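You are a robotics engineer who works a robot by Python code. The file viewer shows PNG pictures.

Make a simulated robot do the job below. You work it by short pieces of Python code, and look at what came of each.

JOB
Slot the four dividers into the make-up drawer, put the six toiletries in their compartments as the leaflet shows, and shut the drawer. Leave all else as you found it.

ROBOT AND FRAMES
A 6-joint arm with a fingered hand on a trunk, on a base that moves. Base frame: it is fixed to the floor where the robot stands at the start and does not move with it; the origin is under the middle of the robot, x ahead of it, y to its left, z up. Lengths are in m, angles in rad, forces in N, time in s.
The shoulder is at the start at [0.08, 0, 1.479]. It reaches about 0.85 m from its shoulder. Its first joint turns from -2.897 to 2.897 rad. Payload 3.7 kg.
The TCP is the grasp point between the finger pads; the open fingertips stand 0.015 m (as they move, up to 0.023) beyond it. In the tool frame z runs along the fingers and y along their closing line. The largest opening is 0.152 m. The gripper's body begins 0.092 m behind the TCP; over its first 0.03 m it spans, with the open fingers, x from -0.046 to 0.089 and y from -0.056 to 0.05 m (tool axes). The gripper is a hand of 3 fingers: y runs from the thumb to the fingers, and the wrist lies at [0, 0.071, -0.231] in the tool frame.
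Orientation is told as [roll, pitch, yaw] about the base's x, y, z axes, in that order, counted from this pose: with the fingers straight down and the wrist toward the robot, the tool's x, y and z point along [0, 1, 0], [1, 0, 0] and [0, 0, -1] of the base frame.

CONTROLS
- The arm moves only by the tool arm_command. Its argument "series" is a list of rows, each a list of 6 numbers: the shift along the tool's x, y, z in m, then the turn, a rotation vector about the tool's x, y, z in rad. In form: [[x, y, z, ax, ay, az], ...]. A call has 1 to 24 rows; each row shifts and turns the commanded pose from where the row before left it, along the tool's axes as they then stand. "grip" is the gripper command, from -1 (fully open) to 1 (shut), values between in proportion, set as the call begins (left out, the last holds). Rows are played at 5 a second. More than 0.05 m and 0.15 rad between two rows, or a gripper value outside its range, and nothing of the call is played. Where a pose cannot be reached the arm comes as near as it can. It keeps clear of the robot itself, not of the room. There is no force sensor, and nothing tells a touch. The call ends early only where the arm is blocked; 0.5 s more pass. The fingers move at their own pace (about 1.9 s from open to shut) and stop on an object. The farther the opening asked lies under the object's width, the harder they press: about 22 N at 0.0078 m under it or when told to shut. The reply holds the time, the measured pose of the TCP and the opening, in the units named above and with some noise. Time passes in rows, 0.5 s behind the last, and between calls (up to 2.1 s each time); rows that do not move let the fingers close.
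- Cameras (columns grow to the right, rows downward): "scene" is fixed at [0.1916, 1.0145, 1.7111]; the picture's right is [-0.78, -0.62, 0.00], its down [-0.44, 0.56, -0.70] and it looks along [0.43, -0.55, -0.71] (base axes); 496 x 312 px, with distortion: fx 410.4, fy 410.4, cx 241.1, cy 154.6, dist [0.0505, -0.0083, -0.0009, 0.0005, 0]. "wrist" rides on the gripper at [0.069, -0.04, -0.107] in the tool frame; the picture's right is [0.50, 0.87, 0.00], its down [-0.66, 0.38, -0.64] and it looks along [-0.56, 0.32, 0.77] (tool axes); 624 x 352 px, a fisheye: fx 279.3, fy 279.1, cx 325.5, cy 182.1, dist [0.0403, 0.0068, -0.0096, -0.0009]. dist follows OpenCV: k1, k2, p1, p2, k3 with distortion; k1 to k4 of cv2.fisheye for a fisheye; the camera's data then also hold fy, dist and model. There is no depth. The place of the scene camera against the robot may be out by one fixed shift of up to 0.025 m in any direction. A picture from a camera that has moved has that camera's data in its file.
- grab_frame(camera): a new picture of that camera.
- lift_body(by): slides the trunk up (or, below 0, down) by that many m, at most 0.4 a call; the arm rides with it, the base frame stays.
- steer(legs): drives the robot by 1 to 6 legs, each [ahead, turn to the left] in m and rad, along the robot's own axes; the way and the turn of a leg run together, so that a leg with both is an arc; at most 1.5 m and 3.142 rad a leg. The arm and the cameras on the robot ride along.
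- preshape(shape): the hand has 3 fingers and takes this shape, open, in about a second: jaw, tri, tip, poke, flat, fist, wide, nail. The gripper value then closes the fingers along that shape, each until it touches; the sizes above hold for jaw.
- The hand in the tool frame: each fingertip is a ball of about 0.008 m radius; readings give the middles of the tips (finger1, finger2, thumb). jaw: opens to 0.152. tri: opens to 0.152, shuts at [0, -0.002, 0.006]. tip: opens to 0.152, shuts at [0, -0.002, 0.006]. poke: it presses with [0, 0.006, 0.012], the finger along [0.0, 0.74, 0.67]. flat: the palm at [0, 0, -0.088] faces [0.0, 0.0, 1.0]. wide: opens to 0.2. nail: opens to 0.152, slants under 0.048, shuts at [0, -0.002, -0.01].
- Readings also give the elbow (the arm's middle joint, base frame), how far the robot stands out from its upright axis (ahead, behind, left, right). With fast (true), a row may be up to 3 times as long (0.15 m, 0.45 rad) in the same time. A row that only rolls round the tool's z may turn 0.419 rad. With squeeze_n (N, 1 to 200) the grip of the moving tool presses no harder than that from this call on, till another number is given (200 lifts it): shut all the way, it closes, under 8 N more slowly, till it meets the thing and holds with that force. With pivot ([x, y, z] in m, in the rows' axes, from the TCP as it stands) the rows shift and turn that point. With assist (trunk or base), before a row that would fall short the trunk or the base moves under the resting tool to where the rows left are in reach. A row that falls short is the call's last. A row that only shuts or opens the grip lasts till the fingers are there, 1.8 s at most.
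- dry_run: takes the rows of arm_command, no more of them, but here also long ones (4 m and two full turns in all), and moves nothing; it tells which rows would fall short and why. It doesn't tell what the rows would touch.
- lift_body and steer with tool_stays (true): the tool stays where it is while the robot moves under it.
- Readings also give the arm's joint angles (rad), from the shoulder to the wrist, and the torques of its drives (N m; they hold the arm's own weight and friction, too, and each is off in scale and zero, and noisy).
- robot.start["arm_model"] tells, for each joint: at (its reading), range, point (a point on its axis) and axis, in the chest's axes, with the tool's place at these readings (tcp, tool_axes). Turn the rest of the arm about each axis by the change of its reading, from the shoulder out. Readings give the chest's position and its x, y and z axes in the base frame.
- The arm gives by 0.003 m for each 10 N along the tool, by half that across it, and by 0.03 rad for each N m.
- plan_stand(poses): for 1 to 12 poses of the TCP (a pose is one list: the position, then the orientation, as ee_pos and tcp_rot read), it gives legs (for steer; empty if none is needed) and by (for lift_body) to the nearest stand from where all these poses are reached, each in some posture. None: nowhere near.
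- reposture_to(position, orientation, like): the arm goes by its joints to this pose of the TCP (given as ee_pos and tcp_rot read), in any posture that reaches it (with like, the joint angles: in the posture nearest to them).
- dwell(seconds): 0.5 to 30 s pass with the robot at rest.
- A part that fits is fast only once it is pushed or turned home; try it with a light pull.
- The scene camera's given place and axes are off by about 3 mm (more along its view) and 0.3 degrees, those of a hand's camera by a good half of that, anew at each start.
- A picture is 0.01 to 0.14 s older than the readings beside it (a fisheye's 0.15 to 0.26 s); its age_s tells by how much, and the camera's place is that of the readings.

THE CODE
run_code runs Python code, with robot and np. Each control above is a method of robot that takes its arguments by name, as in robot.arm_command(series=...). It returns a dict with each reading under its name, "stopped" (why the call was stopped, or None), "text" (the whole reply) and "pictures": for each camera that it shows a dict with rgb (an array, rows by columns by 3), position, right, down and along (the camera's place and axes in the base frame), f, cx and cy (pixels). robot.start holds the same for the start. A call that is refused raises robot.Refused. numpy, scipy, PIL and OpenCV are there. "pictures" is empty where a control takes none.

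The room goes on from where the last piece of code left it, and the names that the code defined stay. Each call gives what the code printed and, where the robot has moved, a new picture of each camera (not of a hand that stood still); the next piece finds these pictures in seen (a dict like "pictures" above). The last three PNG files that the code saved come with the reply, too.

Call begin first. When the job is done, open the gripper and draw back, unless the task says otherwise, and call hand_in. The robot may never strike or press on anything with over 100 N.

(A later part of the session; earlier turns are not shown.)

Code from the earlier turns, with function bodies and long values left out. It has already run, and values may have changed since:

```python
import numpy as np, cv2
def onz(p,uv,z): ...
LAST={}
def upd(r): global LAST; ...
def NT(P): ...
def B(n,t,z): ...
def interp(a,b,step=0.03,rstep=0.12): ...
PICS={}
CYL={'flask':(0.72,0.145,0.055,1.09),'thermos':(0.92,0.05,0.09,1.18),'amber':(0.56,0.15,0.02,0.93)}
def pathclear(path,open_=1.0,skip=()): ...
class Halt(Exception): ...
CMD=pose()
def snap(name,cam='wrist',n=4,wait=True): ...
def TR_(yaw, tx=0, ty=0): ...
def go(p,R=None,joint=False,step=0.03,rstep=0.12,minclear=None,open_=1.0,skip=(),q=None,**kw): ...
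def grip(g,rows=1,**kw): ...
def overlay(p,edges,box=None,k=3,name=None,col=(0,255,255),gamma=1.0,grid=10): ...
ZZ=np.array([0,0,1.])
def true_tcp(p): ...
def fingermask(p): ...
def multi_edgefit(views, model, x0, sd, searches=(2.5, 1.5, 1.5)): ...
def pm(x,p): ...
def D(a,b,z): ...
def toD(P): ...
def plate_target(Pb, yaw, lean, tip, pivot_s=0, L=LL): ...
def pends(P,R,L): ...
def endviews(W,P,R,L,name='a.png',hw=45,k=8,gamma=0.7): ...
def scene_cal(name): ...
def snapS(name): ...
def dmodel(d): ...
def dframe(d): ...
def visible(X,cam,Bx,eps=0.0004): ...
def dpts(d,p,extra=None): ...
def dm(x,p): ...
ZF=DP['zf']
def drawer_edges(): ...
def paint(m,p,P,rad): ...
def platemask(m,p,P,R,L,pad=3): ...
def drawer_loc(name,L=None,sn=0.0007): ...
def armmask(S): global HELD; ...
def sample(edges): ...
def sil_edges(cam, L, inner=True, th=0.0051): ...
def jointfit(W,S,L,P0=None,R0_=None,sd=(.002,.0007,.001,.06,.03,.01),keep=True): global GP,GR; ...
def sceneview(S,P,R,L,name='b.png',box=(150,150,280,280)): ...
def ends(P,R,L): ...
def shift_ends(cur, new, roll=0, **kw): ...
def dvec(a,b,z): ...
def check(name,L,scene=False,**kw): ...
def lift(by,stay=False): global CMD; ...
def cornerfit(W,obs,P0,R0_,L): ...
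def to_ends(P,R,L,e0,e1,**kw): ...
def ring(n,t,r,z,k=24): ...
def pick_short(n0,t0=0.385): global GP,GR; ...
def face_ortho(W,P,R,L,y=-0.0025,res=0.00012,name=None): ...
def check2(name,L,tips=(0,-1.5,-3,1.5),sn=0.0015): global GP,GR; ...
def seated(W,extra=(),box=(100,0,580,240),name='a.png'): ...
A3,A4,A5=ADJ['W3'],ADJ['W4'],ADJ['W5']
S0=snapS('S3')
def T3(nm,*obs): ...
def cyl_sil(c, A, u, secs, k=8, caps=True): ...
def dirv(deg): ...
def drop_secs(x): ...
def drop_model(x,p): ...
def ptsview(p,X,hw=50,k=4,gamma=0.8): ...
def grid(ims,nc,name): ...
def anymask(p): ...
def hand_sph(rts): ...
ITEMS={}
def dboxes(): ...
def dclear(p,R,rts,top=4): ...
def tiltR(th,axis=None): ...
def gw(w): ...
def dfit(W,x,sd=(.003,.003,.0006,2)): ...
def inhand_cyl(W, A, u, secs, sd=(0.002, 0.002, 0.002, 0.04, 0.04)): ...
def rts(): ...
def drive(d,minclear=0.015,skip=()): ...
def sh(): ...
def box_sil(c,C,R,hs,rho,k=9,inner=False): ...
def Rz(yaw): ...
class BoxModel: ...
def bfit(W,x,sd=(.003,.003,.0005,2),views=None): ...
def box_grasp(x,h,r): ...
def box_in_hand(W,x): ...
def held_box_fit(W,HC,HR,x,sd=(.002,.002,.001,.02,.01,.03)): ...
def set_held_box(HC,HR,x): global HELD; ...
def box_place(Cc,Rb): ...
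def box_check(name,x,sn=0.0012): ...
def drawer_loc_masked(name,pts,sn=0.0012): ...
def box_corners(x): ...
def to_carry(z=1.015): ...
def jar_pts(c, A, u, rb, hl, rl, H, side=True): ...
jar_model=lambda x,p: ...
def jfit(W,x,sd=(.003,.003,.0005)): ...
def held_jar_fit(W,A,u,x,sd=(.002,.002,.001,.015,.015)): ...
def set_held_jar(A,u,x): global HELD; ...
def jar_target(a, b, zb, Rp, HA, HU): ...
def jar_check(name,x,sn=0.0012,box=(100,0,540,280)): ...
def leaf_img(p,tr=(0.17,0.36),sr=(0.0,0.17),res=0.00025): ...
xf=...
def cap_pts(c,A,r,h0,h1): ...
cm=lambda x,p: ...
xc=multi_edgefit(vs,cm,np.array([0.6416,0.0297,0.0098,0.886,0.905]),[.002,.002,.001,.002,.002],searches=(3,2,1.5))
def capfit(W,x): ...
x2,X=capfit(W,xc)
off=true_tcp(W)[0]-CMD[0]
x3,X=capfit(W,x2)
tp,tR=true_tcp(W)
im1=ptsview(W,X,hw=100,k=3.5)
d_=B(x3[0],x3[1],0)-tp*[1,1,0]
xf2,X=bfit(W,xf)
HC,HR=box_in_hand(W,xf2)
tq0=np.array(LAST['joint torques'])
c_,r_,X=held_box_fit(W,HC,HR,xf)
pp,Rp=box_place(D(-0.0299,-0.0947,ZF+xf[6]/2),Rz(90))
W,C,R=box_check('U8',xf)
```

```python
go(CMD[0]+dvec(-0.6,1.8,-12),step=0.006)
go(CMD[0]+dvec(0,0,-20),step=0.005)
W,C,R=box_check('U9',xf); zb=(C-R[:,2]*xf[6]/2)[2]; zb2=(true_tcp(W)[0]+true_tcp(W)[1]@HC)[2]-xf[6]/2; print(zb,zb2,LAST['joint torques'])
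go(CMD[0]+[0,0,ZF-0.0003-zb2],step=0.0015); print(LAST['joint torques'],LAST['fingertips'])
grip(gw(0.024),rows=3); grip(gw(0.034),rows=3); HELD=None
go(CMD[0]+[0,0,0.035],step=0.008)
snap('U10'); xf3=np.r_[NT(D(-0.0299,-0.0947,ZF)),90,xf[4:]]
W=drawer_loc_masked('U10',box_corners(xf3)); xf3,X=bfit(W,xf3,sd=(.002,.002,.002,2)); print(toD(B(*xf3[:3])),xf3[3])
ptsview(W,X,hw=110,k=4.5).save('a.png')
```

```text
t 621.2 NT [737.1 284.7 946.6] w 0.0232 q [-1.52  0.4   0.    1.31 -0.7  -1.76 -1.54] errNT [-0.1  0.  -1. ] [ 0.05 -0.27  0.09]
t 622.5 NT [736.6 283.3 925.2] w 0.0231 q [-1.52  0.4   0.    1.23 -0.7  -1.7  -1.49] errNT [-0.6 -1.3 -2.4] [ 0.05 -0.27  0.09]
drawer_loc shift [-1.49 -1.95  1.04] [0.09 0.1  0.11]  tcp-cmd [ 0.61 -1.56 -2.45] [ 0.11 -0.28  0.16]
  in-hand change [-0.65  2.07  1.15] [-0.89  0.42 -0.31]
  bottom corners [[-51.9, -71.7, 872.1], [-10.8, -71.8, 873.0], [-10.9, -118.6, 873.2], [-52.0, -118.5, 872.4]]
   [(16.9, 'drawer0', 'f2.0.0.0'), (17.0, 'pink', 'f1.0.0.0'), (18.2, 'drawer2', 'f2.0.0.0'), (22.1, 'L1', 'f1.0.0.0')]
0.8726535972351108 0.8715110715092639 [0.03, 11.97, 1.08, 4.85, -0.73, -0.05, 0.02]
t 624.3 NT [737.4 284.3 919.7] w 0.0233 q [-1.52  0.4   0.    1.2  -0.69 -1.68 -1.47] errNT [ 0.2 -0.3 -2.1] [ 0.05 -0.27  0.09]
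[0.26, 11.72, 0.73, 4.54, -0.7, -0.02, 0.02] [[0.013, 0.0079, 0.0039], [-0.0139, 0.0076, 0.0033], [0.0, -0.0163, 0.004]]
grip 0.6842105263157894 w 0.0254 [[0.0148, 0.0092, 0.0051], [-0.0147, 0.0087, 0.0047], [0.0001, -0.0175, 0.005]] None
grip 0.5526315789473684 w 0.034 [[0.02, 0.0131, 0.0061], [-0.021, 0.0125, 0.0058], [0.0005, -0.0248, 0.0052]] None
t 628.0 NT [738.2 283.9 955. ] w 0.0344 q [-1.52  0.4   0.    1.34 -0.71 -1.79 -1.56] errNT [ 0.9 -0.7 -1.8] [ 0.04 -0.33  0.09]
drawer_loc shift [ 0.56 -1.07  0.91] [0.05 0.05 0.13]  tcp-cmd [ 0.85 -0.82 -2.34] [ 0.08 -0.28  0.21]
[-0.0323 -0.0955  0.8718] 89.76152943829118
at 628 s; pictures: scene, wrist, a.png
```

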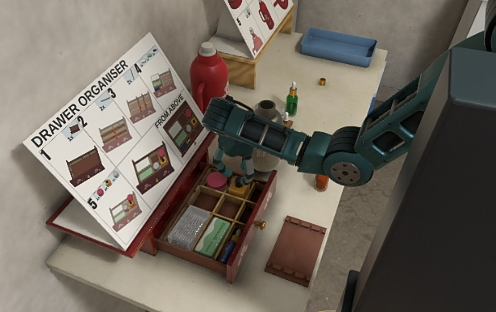

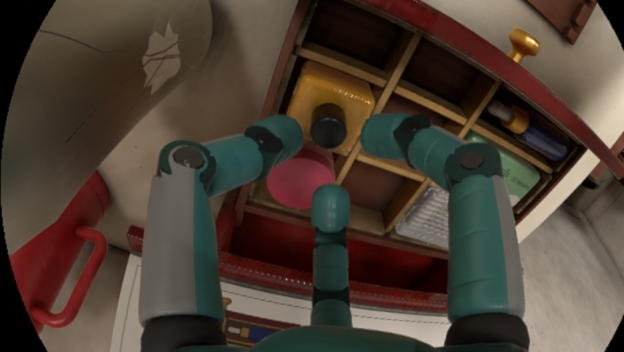

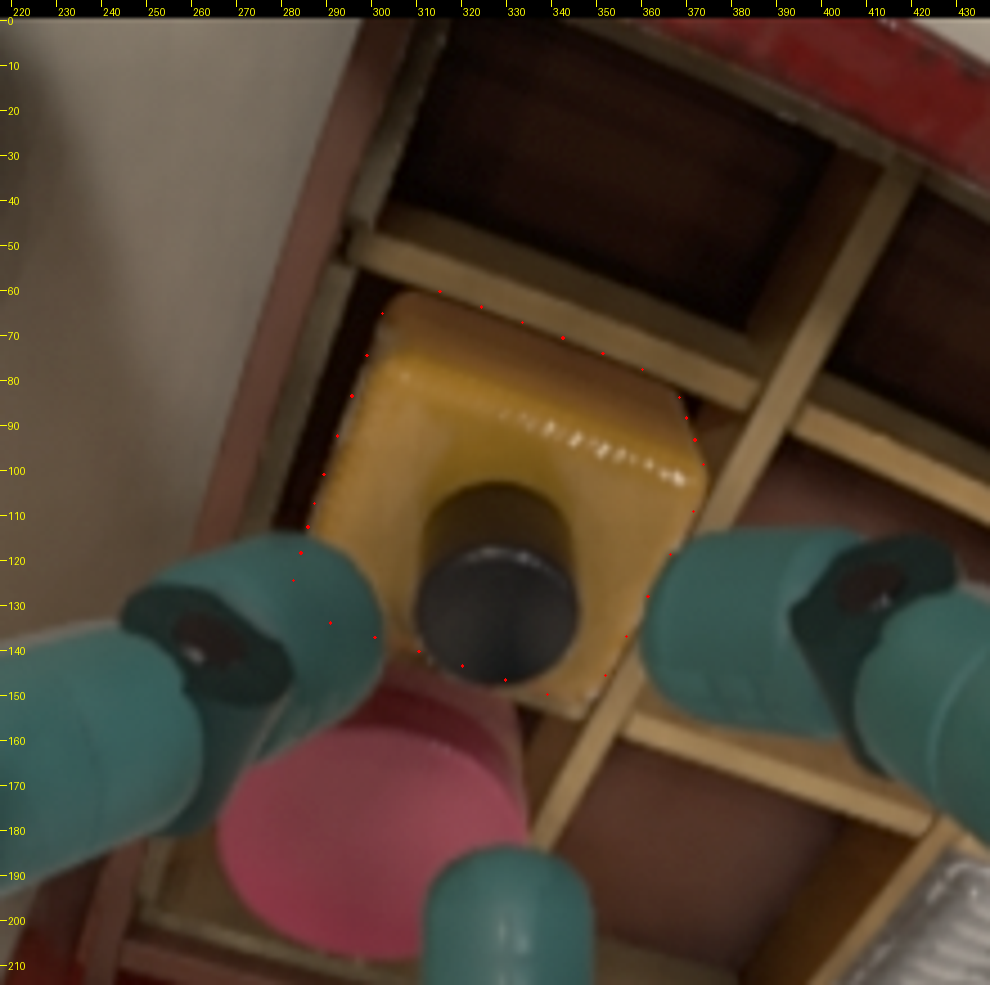

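```python
ITEMS['perf']=np.array([-0.052,-0.009,-0.119,-0.071,ZF,0.904]); ITEMS['perfcap']=np.array([-0.041,-0.02,-0.106,-0.085,ZF,0.924])
Wp=PICS['U10']
go(B(0.73,0.31,0.99),TR_(90),step=0.02,minclear=0.01)
go(B(0.70,0.36,1.015),TR_(122),minclear=0.012)
snap('U11'); W=drawer_loc_masked('U11',None); S=snapS('U11s')
m=lambda y,p: cap_pts(p['position'],B(y[0],y[1],0),xc[2],y[2]-0.0195,y[2])
y=multi_edgefit([(Wp,fingermask(Wp)),(W,fingermask(W))],m,np.r_[NT(D(-0.030,-0.095,0))[:2],0.9235],[.003,.003,.004],searches=(4,3,2,1.5)); print('perfume cap',toD(B(*y)))
vs=[(p_,anymask(p_)) for p_ in (PICS['U7'],PICS['U6'],PICS['Q1'],PICS['Q2'],A4,A5,A3,PICS['R2'])]
xj=multi_edgefit(vs,jar_model,np.array([0.8035,-0.059,0.848,0.0225,0.024,0.0232,0.034]),[.003,.003,.0005,.002,.004,.002,.004],searches=(5,4,3,2,1.5)); print(np.round(xj,4))
grid([ptsview(p_,jar_model(xj,p_)[0],hw=hw,k=190/hw) for (p_,_),hw in zip(vs,(45,45,35,40,28,25,25,45))],4,'a.png')
E=ring(0.955,0.04,0.056,0.85)+ring(0.955,0.04,0.056,1.06)
grid([overlay(A4,E,(100,0,300,160),3),overlay(A3,E,(340,0,540,160),3),overlay(S0,E,(160,30,280,130),5)],3,'b.png')
```

```text
t 629.5 NT [730.3 309.7 987.7] w 0.0344 q [-1.59  0.36  0.    1.53 -0.73 -1.85 -1.74] errNT [ 0.2 -0.3 -2.3] [ 0.29 -0.11 -0.09]
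t 631.0 NT [ 699.8  358.6 1013.4] w 0.0344 q [-1.71  0.2   0.    1.87 -0.65 -1.72 -2.17] errNT [-0.3 -1.4 -1.6] [0.   0.   0.34]
drawer_loc shift [-0.38  0.36  0.69] [0.03 0.05 0.03]  tcp-cmd [-0.53 -1.24 -1.82] [0.05 0.04 0.13]
perfume cap [-0.0296 -0.0938  0.9236]
[ 0.802  -0.0588  0.8482  0.0225  0.0272  0.0238  0.0403]
at 631 s; pictures: scene, wrist, a.png, b.png
```

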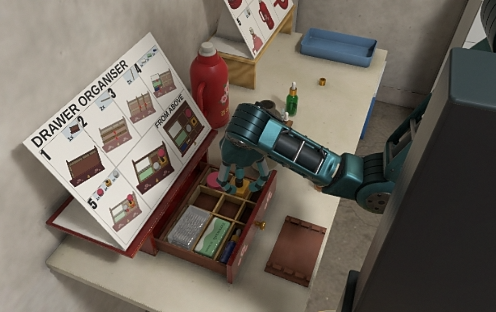

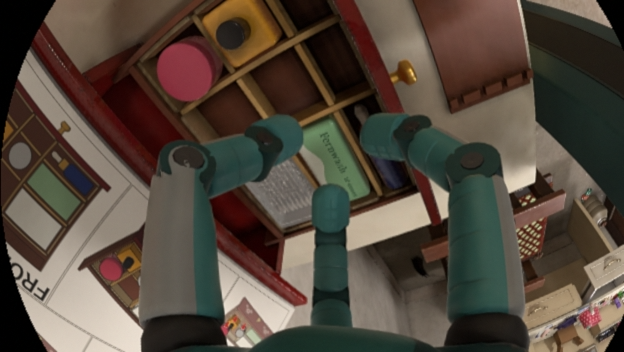

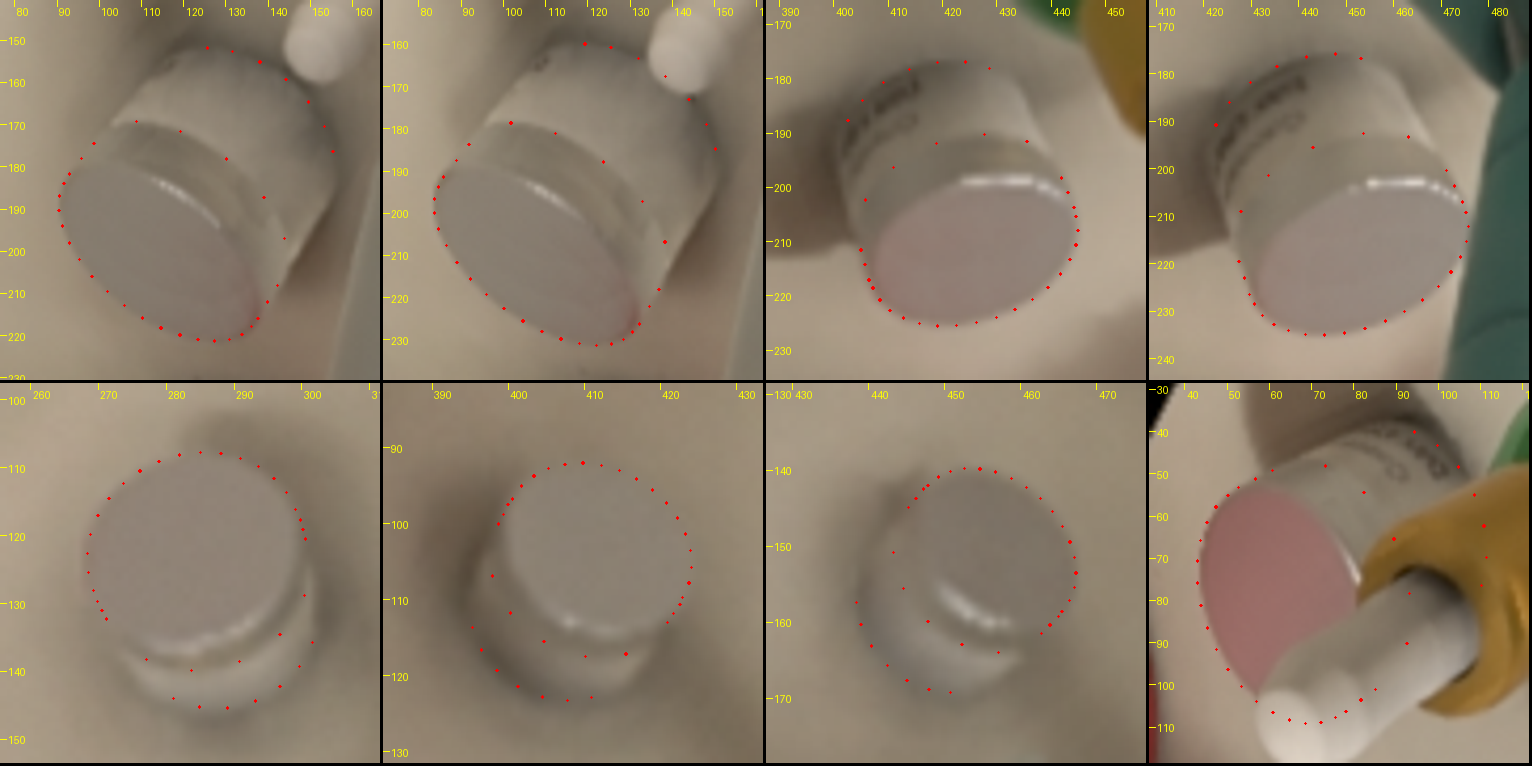

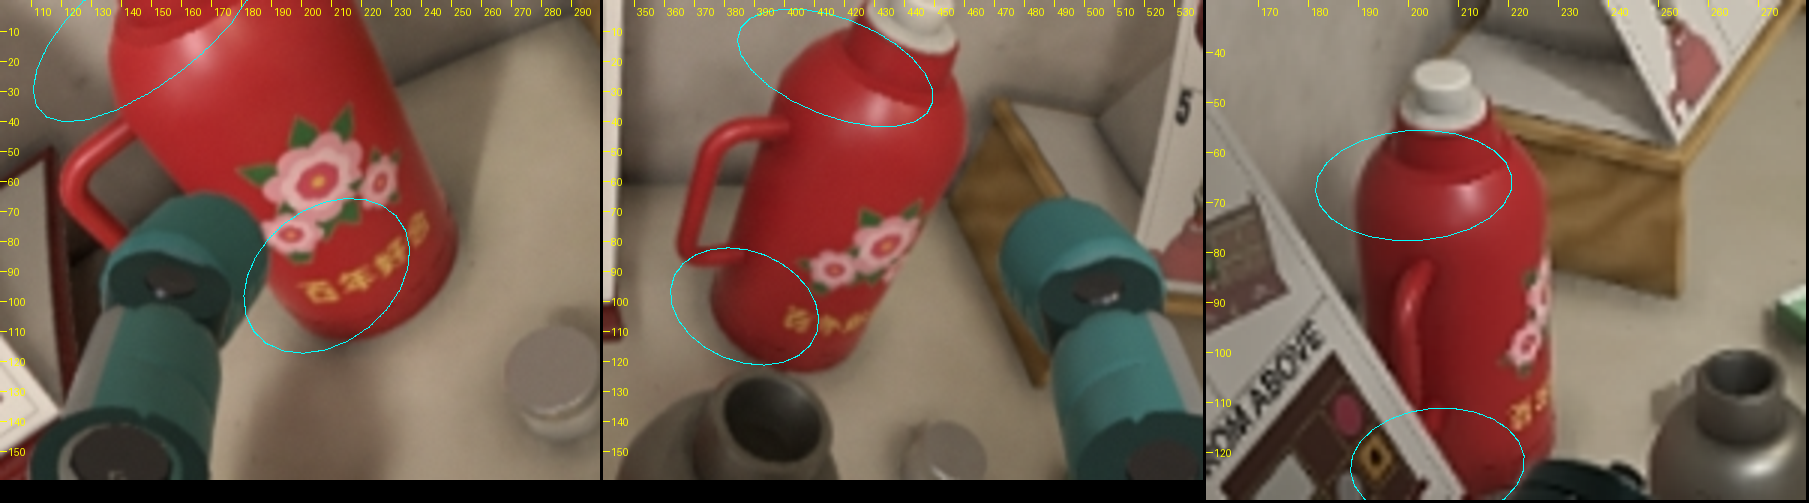

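```python
print(NT(onz(A4,(218,86),0.85)),NT(onz(A3,(400.5,104),0.85)),NT(onz(S0,(207.5,71),1.06)))
CYL['thermos']=(0.95,0.005,0.066,1.15); CYL['handle']=(0.93,0.09,0.035,1.06); CYL['grey']=(xj[0],xj[1],0.025,0.889)
to_carry()
drive(sh()[1]+0.03)
grip(gw(0.062))
go(B(0.62,-0.10,1.03),TR_(120),minclear=0.015)
go(B(0.79,-0.06,1.03),TR_(125),minclear=0.015); snap('V1')
go(B(xj[0],xj[1],0.96),TR_(125),step=0.015,minclear=0.012)
W=snap('V2'); x2,X=jfit(W,xj); off=true_tcp(W)[0]-CMD[0]; print(np.round(x2[:3],4),NT(off))
print(pathclear(interp(CMD,(B(xj[0],xj[1],0.887),CMD[1]),0.01),skip=('grey',)))
ptsview(W,X,hw=150,k=3.5).save('a.png')
```

```text
[0.9521 0.019  0.85  ] [0.945 0.011 0.85 ] [0.9279 0.0545 1.06  ]
t 633.0 NT [ 579.   328.2 1012.3] w 0.0344 q [-1.67 -0.14  0.    2.27 -0.64 -1.75 -2.23] errNT [-1.  -1.8 -2.7] [ 0.05 -0.1   0.17]
t 634.5 NT [ 545.1  206.2 1011.6] w 0.0345 q [-1.16 -0.15  0.    2.27 -0.54 -1.65 -2.39] errNT [ 0.1 -1.5 -3.4] [ 0.3  -0.03  0.21]
drive clearance ('amber', 0.045)
base NT [0.326 0.05 ] head(table) deg -87.8 chest [0.3298 0.0481 1.4779] tcp [ 0.5592 -0.1815  1.0113]
[-1.16 -0.15  0.    2.27 -0.54 -1.65 -2.39]
grip 0.1842105263157895 w 0.0625 [[0.0342, 0.0207, 0.006], [-0.0332, 0.0197, 0.0054], [-0.0003, -0.0391, 0.0066]] None
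t 640.1 NT [ 620.5 -100.1 1029.8] w 0.0626 q [-1.5  -0.04  0.    2.24 -0.6  -1.75 -2.36] errNT [ 0.6 -0.2 -0.2] [-0.05  0.1  -0.23]
t 641.9 NT [ 790.7  -57.8 1029.8] w 0.0626 q [-1.6   0.41  0.    1.6  -0.59 -1.61 -2.25] errNT [ 0.7  2.2 -0.2] [-0.05  0.17 -0.02]
t 643.7 NT [801.9 -59.  958.5] w 0.0626 q [-1.6   0.41  0.    1.34 -0.6  -1.38 -2.1 ] errNT [-0.2 -0.2 -1.5] [-0.05  0.17 -0.08]
[ 0.8004 -0.0593  0.8483] [ 0.0005 -0.0009 -0.0014]
(('gdrop', 0.021), 'margin', np.float64(0.65))
at 644 s; pictures: scene, wrist, a.png
```

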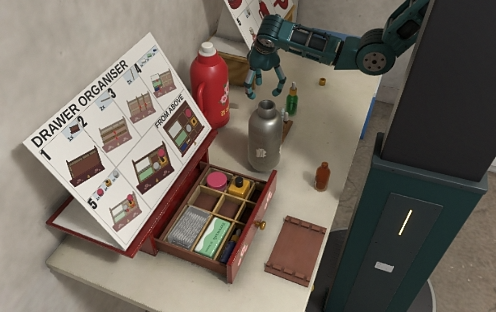

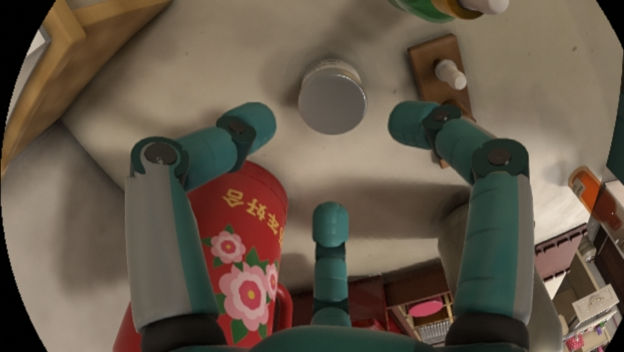

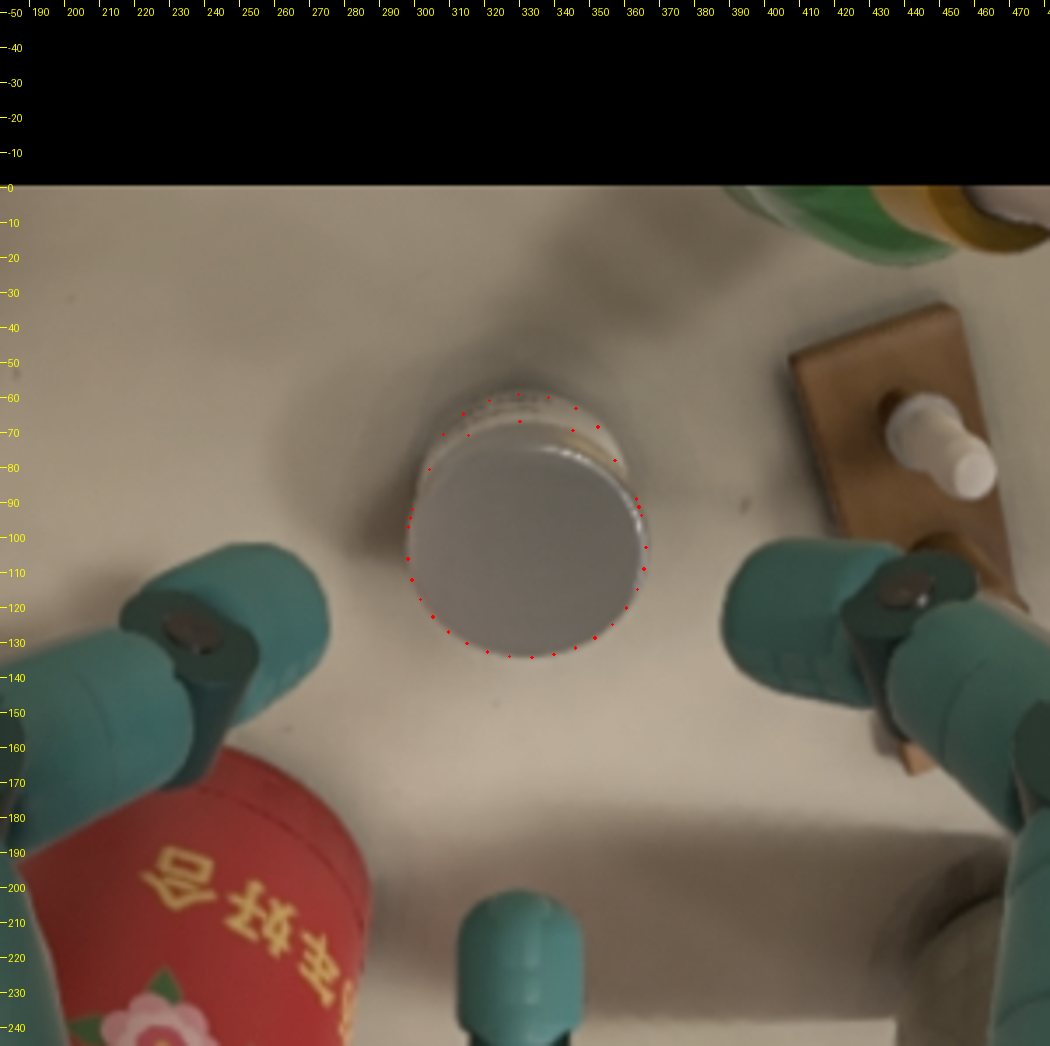

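```python
go(B(x2[0],x2[1],0.915)-off*[1,1,0.6],step=0.012)
W=snap('V3'); x2,X=jfit(W,x2); off=true_tcp(W)[0]-CMD[0]; print(np.round(x2[:3],4),NT(off))
go(B(x2[0],x2[1],0.8875)-off*[1,1,0.6],step=0.008)
W=snap('V4'); x3,X=jfit(W,x2); tp,tR=true_tcp(W); e_=tR.T@(B(*x3[:3])-tp); print(np.round(x3[:3],4),e_*1000)
if np.linalg.norm(e_[:2])>0.003: raise Halt('off centre')
grip(gw(0.050),rows=3,squeeze_n=14)
grip(gw(0.037),rows=5)
W=snap('V5'); x4,X=jfit(W,x3); tp,tR=true_tcp(W); HA,HU=tR.T@(B(*x4[:3])-tp),tR.T@ZZ; print(HA,HU); im1=ptsview(W,X,hw=110,k=3.5)
go(CMD[0]+[0,0,0.012],step=0.003)
W=snap('V6'); a_,u_,X=held_jar_fit(W,HA,HU,xj); print(LAST['fingertips'],LAST['gripper_width'])
grid([im1,ptsview(W,X,hw=110,k=3.5)],2,'a.png')
```

```text
t 645.4 NT [800.9 -58.5 915.7] w 0.0626 q [-1.6   0.41  0.    1.18 -0.62 -1.25 -2.  ] errNT [ 1.  -0.1 -0.1] [ 0.01  0.08 -0.08]
[ 0.8009 -0.0588  0.8494] [ 0.0011  0.0004 -0.0004]
t 647.1 NT [799.9 -57.1 888.4] w 0.0626 q [-1.6   0.43  0.    1.04 -0.65 -1.15 -1.93] errNT [0.2 2.  0.6] [ 0.01  0.08 -0.02]
[ 0.8007 -0.0584  0.8487] [ 0.6683 -0.9075 37.8346]
grip 0.3421052631578947 w 0.049 [[0.0293, 0.0171, 0.0063], [-0.029, 0.0158, 0.0057], [0.0, -0.0332, 0.0053]] None
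grip 0.513157894736842 w 0.0424 [[0.0258, 0.0153, 0.0051], [-0.0245, 0.0146, 0.0058], [0.0008, -0.0282, 0.0055]] None
[0.0005 0.0006 0.0375] [ 0.0016  0.0026 -1.    ]
t 652.0 NT [800.8 -58.5 899.5] w 0.0424 q [-1.6   0.41  0.    1.1  -0.64 -1.2  -1.96] errNT [ 1.   0.6 -0.3] [ 0.01  0.08 -0.08]
  in-hand change [-0.27  0.16  0.11] [-0.98  0.71]
[[0.0258, 0.0153, 0.0051], [-0.0245, 0.0146, 0.0058], [0.0008, -0.0282, 0.0055]] 0.0424
at 653 s; pictures: scene, wrist, a.png
```

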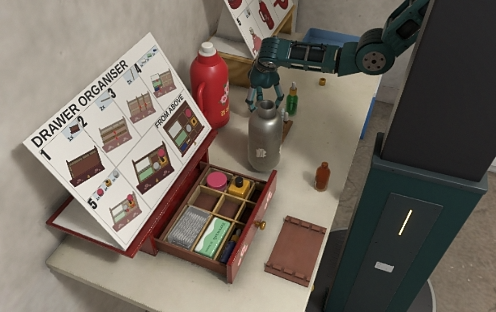

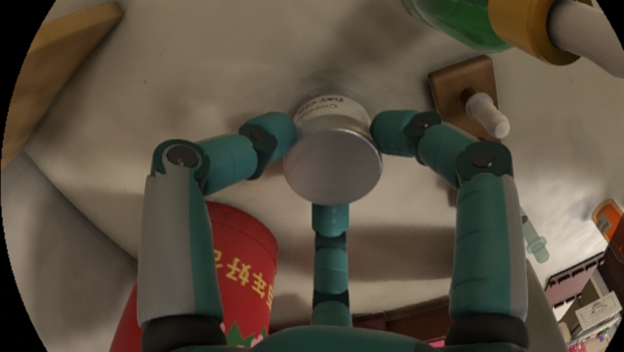

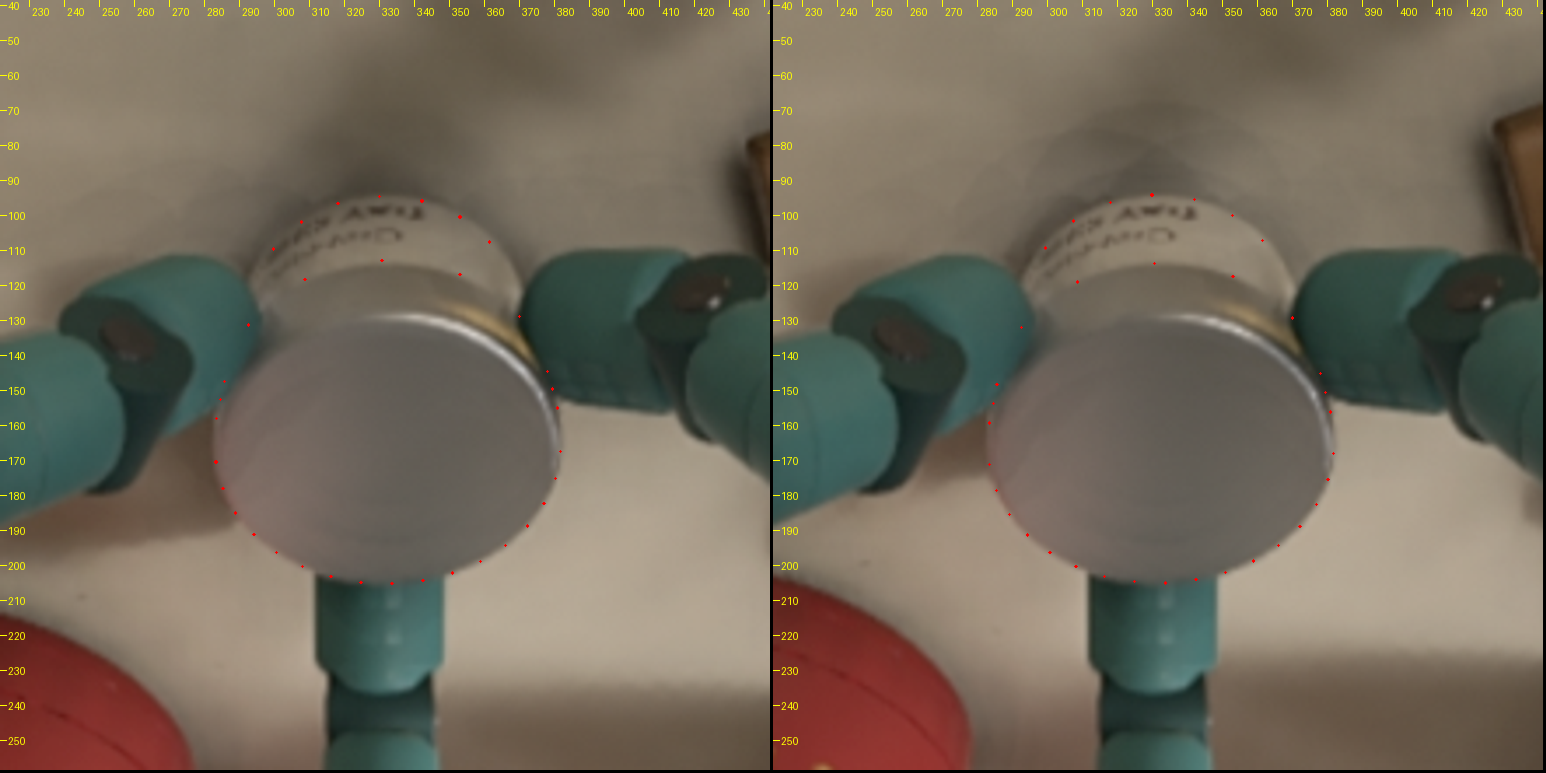

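```python
CYL.pop('grey'); set_held_jar(HA,HU,xj)
for yaw in (130,140,150,160):
    p=D(-0.0299,-0.0272,0.869)-TR_(yaw)@HA; print(yaw,dclear(p,TR_(yaw),rts(),4),dclear(p,TR_(yaw),0.035,2))
go(CMD[0]+[0,0,0.135],step=0.02,minclear=0.012)
go(B(0.62,-0.09,1.035),TR_(120),step=0.025,minclear=0.012)
go(B(0.55,sh()[1]-0.15,1.03),TR_(105),minclear=0.012)
drive(sh()[1]-0.36)
Rp=TR_(148); pp=D(-0.0299,-0.0272,0.869)-Rp@HA
go(B(0.58,0.33,1.025),TR_(118),minclear=0.015)
go(B(0.73,0.355,1.005),Rp,minclear=0.015)
go(pp+[0,0,0.035],Rp,step=0.015)
W,A,u=jar_check('V7',xj)
```

```text
130 [(1.5, 'L2', 'f0.0.0.0'), (2.1, 'S2', 'f1.0.0.0'), (3.5, 'L1', 'f2.0.0.0'), (3.7, 'green', 'f1.0.0.0')] [(-1.3, 'green', 'f1.0.0.0'), (1.5, 'S2', 'f1.0.0.0')]
140 [(1.5, 'L2', 'f0.0.0.0'), (1.7, 'S2', 'f1.0.0.0'), (2.0, 'L1', 'f2.0.0.0'), (2.4, 'green', 'f1.0.0.0')] [(-2.5, 'green', 'f1.0.0.0'), (1.5, 'L1', 'f2.0.0.0')]
150 [(1.5, 'L1', 'f2.0.0.0'), (1.5, 'L2', 'f0.0.0.0'), (1.6, 'S2', 'f1.0.0.0'), (1.9, 'green', 'f1.0.0.0')] [(-2.9, 'green', 'f1.0.0.0'), (1.5, 'L1', 'f2.0.0.0')]
160 [(1.5, 'L1', 'f2.0.0.0'), (1.7, 'S2', 'f1.0.0.0'), (2.1, 'L2', 'f0.0.0.0'), (2.1, 'green', 'f1.0.0.0')] [(-2.6, 'green', 'f1.0.0.0'), (1.5, 'L2', 'f0.0.0.0')]
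t 654.3 NT [ 801.4  -58.2 1034.3] w 0.0424 q [-1.6   0.44  0.    1.58 -0.59 -1.61 -2.25] errNT [ 1.6  1.  -0.5] [ 0.13  0.01 -0.19]
t 656.5 NT [ 619.3  -90.3 1035. ] w 0.0424 q [-1.54 -0.04  0.    2.26 -0.61 -1.79 -2.35] errNT [-0.7 -0.3  0. ] [0.13 0.01 0.22]
t 657.8 NT [ 549.9 -179.8 1031.6] w 0.0424 q [-1.15 -0.15  0.    2.35 -0.55 -1.71 -2.43] errNT [-0.1  1.1  1.6] [-0.1   0.15  0.1 ]
drive clearance ('amber', 0.04)
base NT [0.315 0.444] head(table) deg -87.9 chest [0.3142 0.4456 1.4781] tcp [0.5347 0.2146 1.0294]
[-1.15 -0.15  0.    2.35 -0.55 -1.71 -2.43]
t 662.9 NT [ 580.9  331.1 1026.7] w 0.0424 q [-1.66 -0.11  0.    2.3  -0.67 -1.83 -2.23] errNT [0.8 1.1 1.7] [-0.01  0.13  0.05]
t 664.8 NT [ 731.3  352.9 1007.7] w 0.0424 q [-1.61  0.21  0.    1.83 -0.39 -1.46 -2.57] errNT [ 1.3 -2.1  2.7] [ 0.4  -0.12 -0.22]
t 666.2 NT [740.1 349.3 942.9] w 0.0424 q [-1.59  0.2   0.    1.6  -0.4  -1.23 -2.48] errNT [ 1.5 -0.   1.4] [ 0.4  -0.12 -0.33]
drawer_loc shift [ 0.36 -0.09 -0.01] [-0.03  0.01  0.13]  tcp-cmd [1.72 0.52 1.3 ] [ 0.6  -0.06 -0.14]
  in-hand change [-0.09  0.38  0.3 ] [-1.1   0.32]
  bottom [-28.6 -26.6 905. ] top [-28.5 -26.3 945.3]  (by grip) [-28.1 -26.3 905.3]
   [(32.3, 'pink', 'f2.0.0.0'), (33.3, 'panel', 'f0.0.0.7'), (33.7, 'green', 'f1.0.0.0'), (33.8, 'perf', 'f2.0.0.0'), (37.3, 'perfcap', 'f0.0.0.0')]
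at 667 s; pictures: scene, wrist, a.png
```

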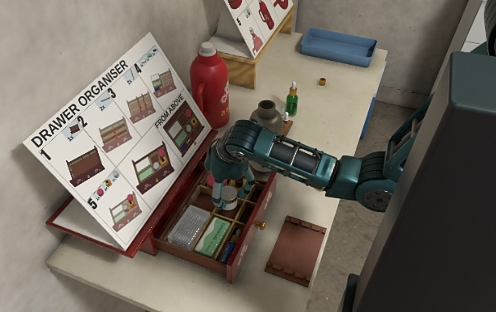

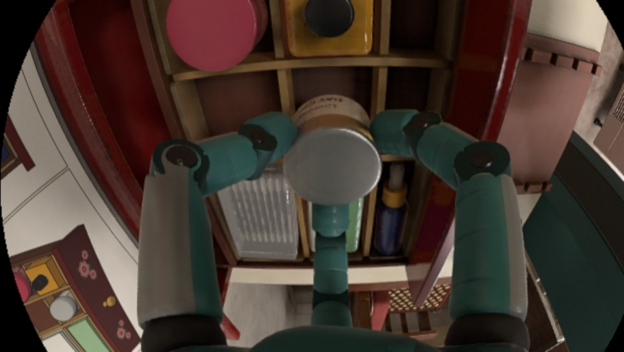

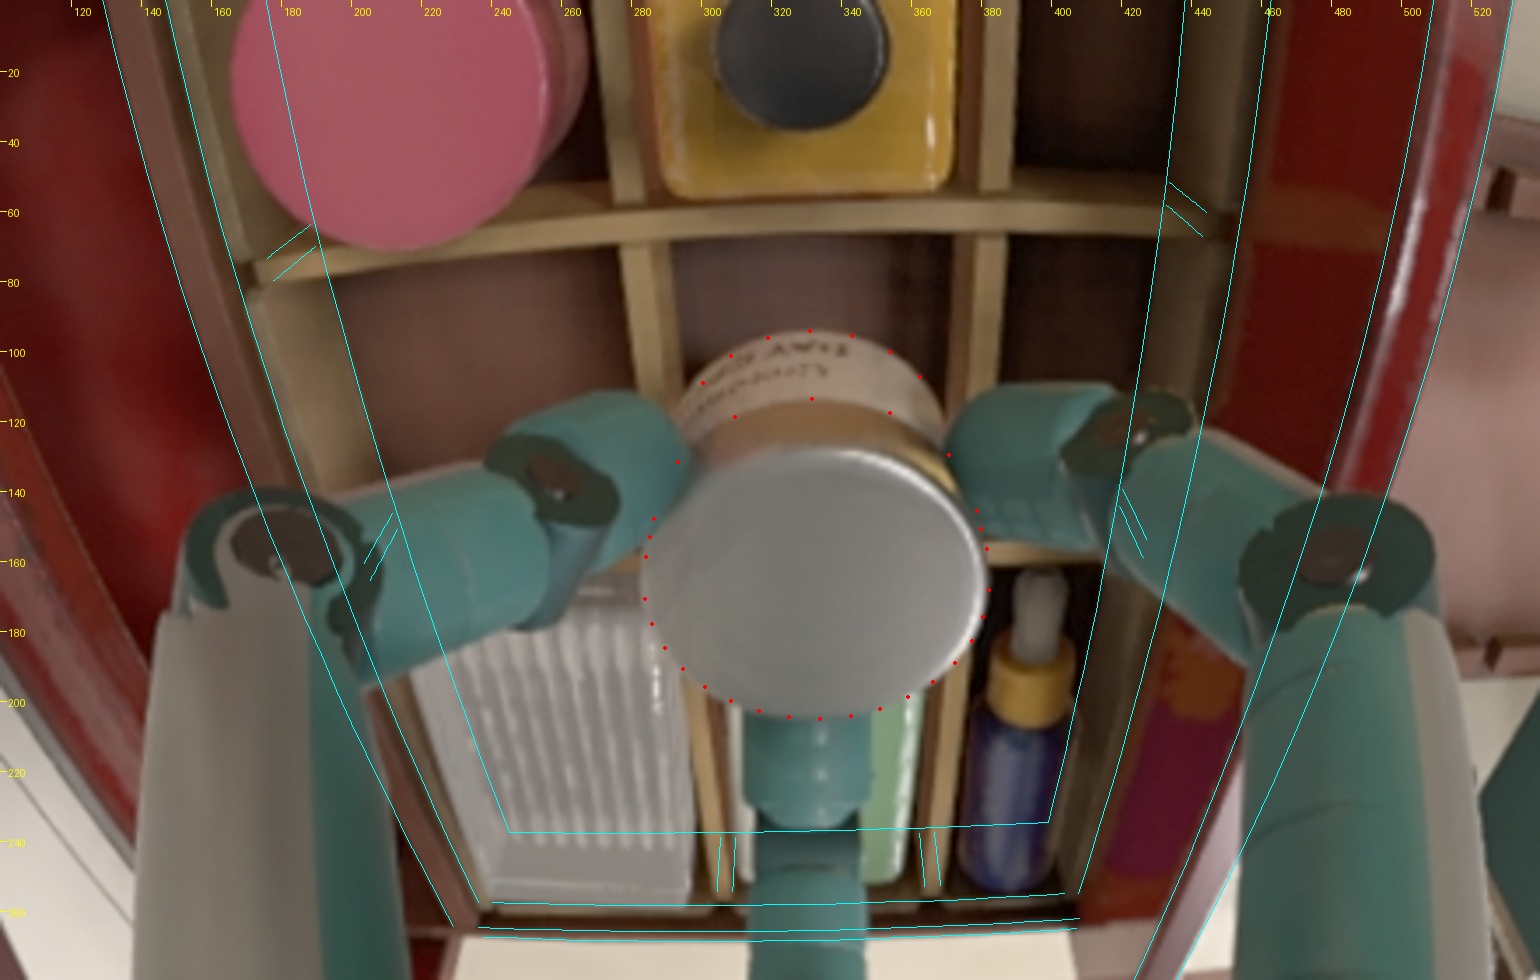

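```python
go(CMD[0]+dvec(-1.6,-3.4,-12),step=0.006)
go(CMD[0]+dvec(0,0,-21),step=0.004)
W,A,u=jar_check('V8',xj); print(LAST['joint torques'],LAST['fingertips'])
```

```text
t 667.9 NT [738.7 346.3 931.1] w 0.0424 q [-1.58  0.19  0.    1.57 -0.41 -1.18 -2.48] errNT [1.7 0.4 1.6] [ 0.5  -0.18 -0.33]
t 669.6 NT [737.  347.4 909.8] w 0.0424 q [-1.58  0.18  0.    1.49 -0.42 -1.11 -2.44] errNT [0.  1.5 1.3] [ 0.4  -0.12 -0.33]
drawer_loc shift [ 0.45 -0.48 -0.74] [ 0.02 -0.03  0.  ]  tcp-cmd [0.9  1.88 1.13] [ 0.51 -0.05 -0.13]
  in-hand change [-0.09 -0.28 -0.57] [-1.42  0.72]
  bottom [-30.4 -29.4 872.7] top [-30.4 -28.6 913. ]  (by grip) [-30.6 -28.4 872.1]
   [(4.5, 'L2', 'f0.0.0.0'), (4.6, 'L1', 'f2.0.0.0'), (5.1, 'green', 'f1.0.0.0'), (5.2, 'S2', 'f1.0.0.0'), (10.7, 'S1', 'f2.0.0.0')]
[0.43, 9.11, 0.95, 5.6, -0.45, 0.47, 0.0] [[0.0246, 0.0152, 0.0057], [-0.0245, 0.0146, 0.0058], [0.0008, -0.0282, 0.0055]]
at 670 s; pictures: scene, wrist, a.png
```

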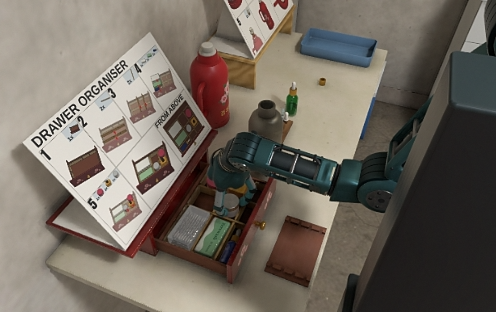

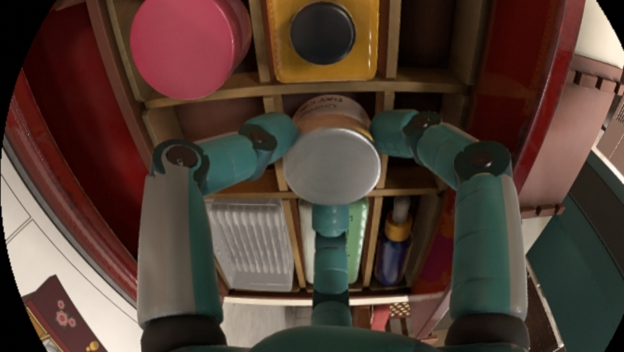

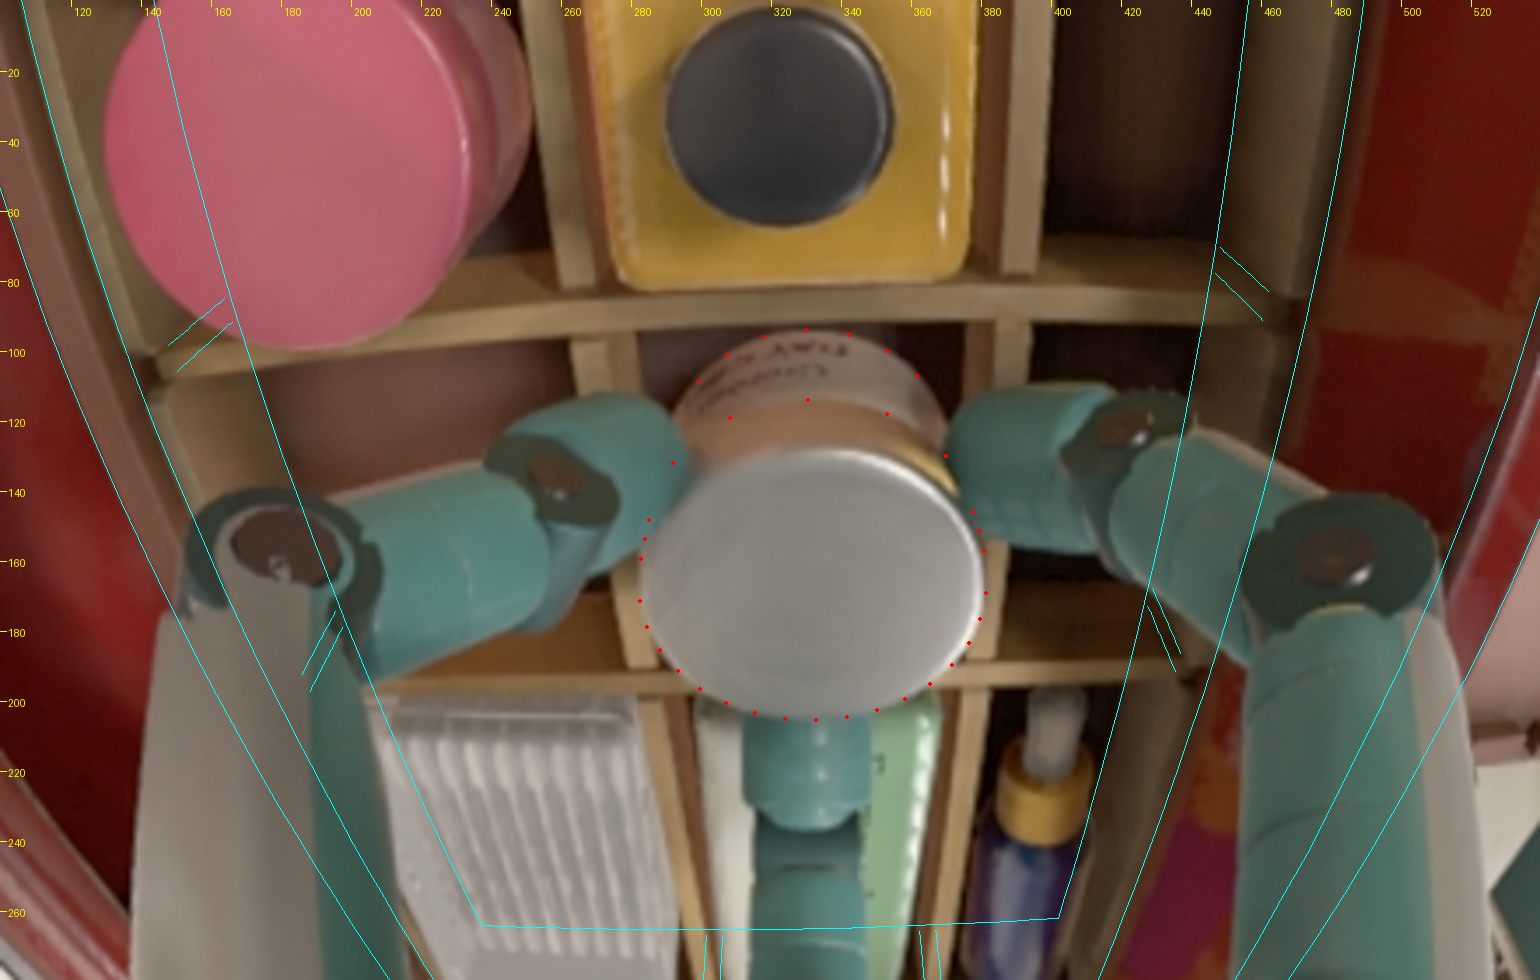

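```python
go(CMD[0]+dvec(0.4,-1.0,-3),step=0.001)
grip(gw(0.046),rows=3); grip(gw(0.051),rows=3); HELD=None
go(CMD[0]+[0,0,0.025],step=0.006)
go(CMD[0]+[0,0,0.04],step=0.02)
ITEMS['grey']=np.array([-0.054,-0.006,-0.054,-0.006,ZF,0.907])
grip(-0.6)
go(B(0.735,0.345,1.04),TR_(150),minclear=0.012)
snap('V9'); W=drawer_loc_masked('V9',None)
overlay(W,[],(150,0,500,230),4.5,'a.png',gamma=0.7,grid=20)
```

```text
t 671.4 NT [737.9 346.8 906.4] w 0.0425 q [-1.58  0.18  0.    1.48 -0.42 -1.1  -2.44] errNT [0.5 1.8 0.9] [ 0.4  -0.12 -0.33]
grip 0.39473684210526316 w 0.0448 [[0.0275, 0.0166, 0.0065], [-0.0265, 0.0152, 0.0062], [0.0005, -0.0296, 0.0059]] None
grip 0.32894736842105265 w 0.0508 [[0.0296, 0.0167, 0.0066], [-0.0294, 0.0167, 0.0055], [0.0006, -0.0348, 0.0062]] None
t 674.4 NT [736.9 346.4 934.1] w 0.0507 q [-1.58  0.18  0.    1.57 -0.4  -1.19 -2.48] errNT [-0.4  1.5  3.6] [ 0.43 -0.28 -0.33]
t 675.2 NT [736.4 346.8 972.7] w 0.0507 q [-1.58  0.2   0.    1.7  -0.39 -1.32 -2.54] errNT [-0.9  1.8  2.2] [ 0.43 -0.28 -0.33]
grip -0.6 w 0.1215 [[0.0601, 0.0332, 0.0054], [-0.0601, 0.034, 0.0065], [-0.0003, -0.0695, 0.0071]] None
t 677.7 NT [ 735.9  345.6 1041.7] w 0.1216 q [-1.58  0.26  0.    1.9  -0.35 -1.54 -2.67] errNT [0.9 0.6 1.7] [ 0.14 -0.22 -0.15]
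drawer_loc shift [ 0.2   0.03 -0.7 ] [0.04 0.01 0.1 ]  tcp-cmd [1.84 0.6  1.2 ] [ 0.4   0.12 -0.01]
at 678 s; pictures: scene, wrist, a.png
```

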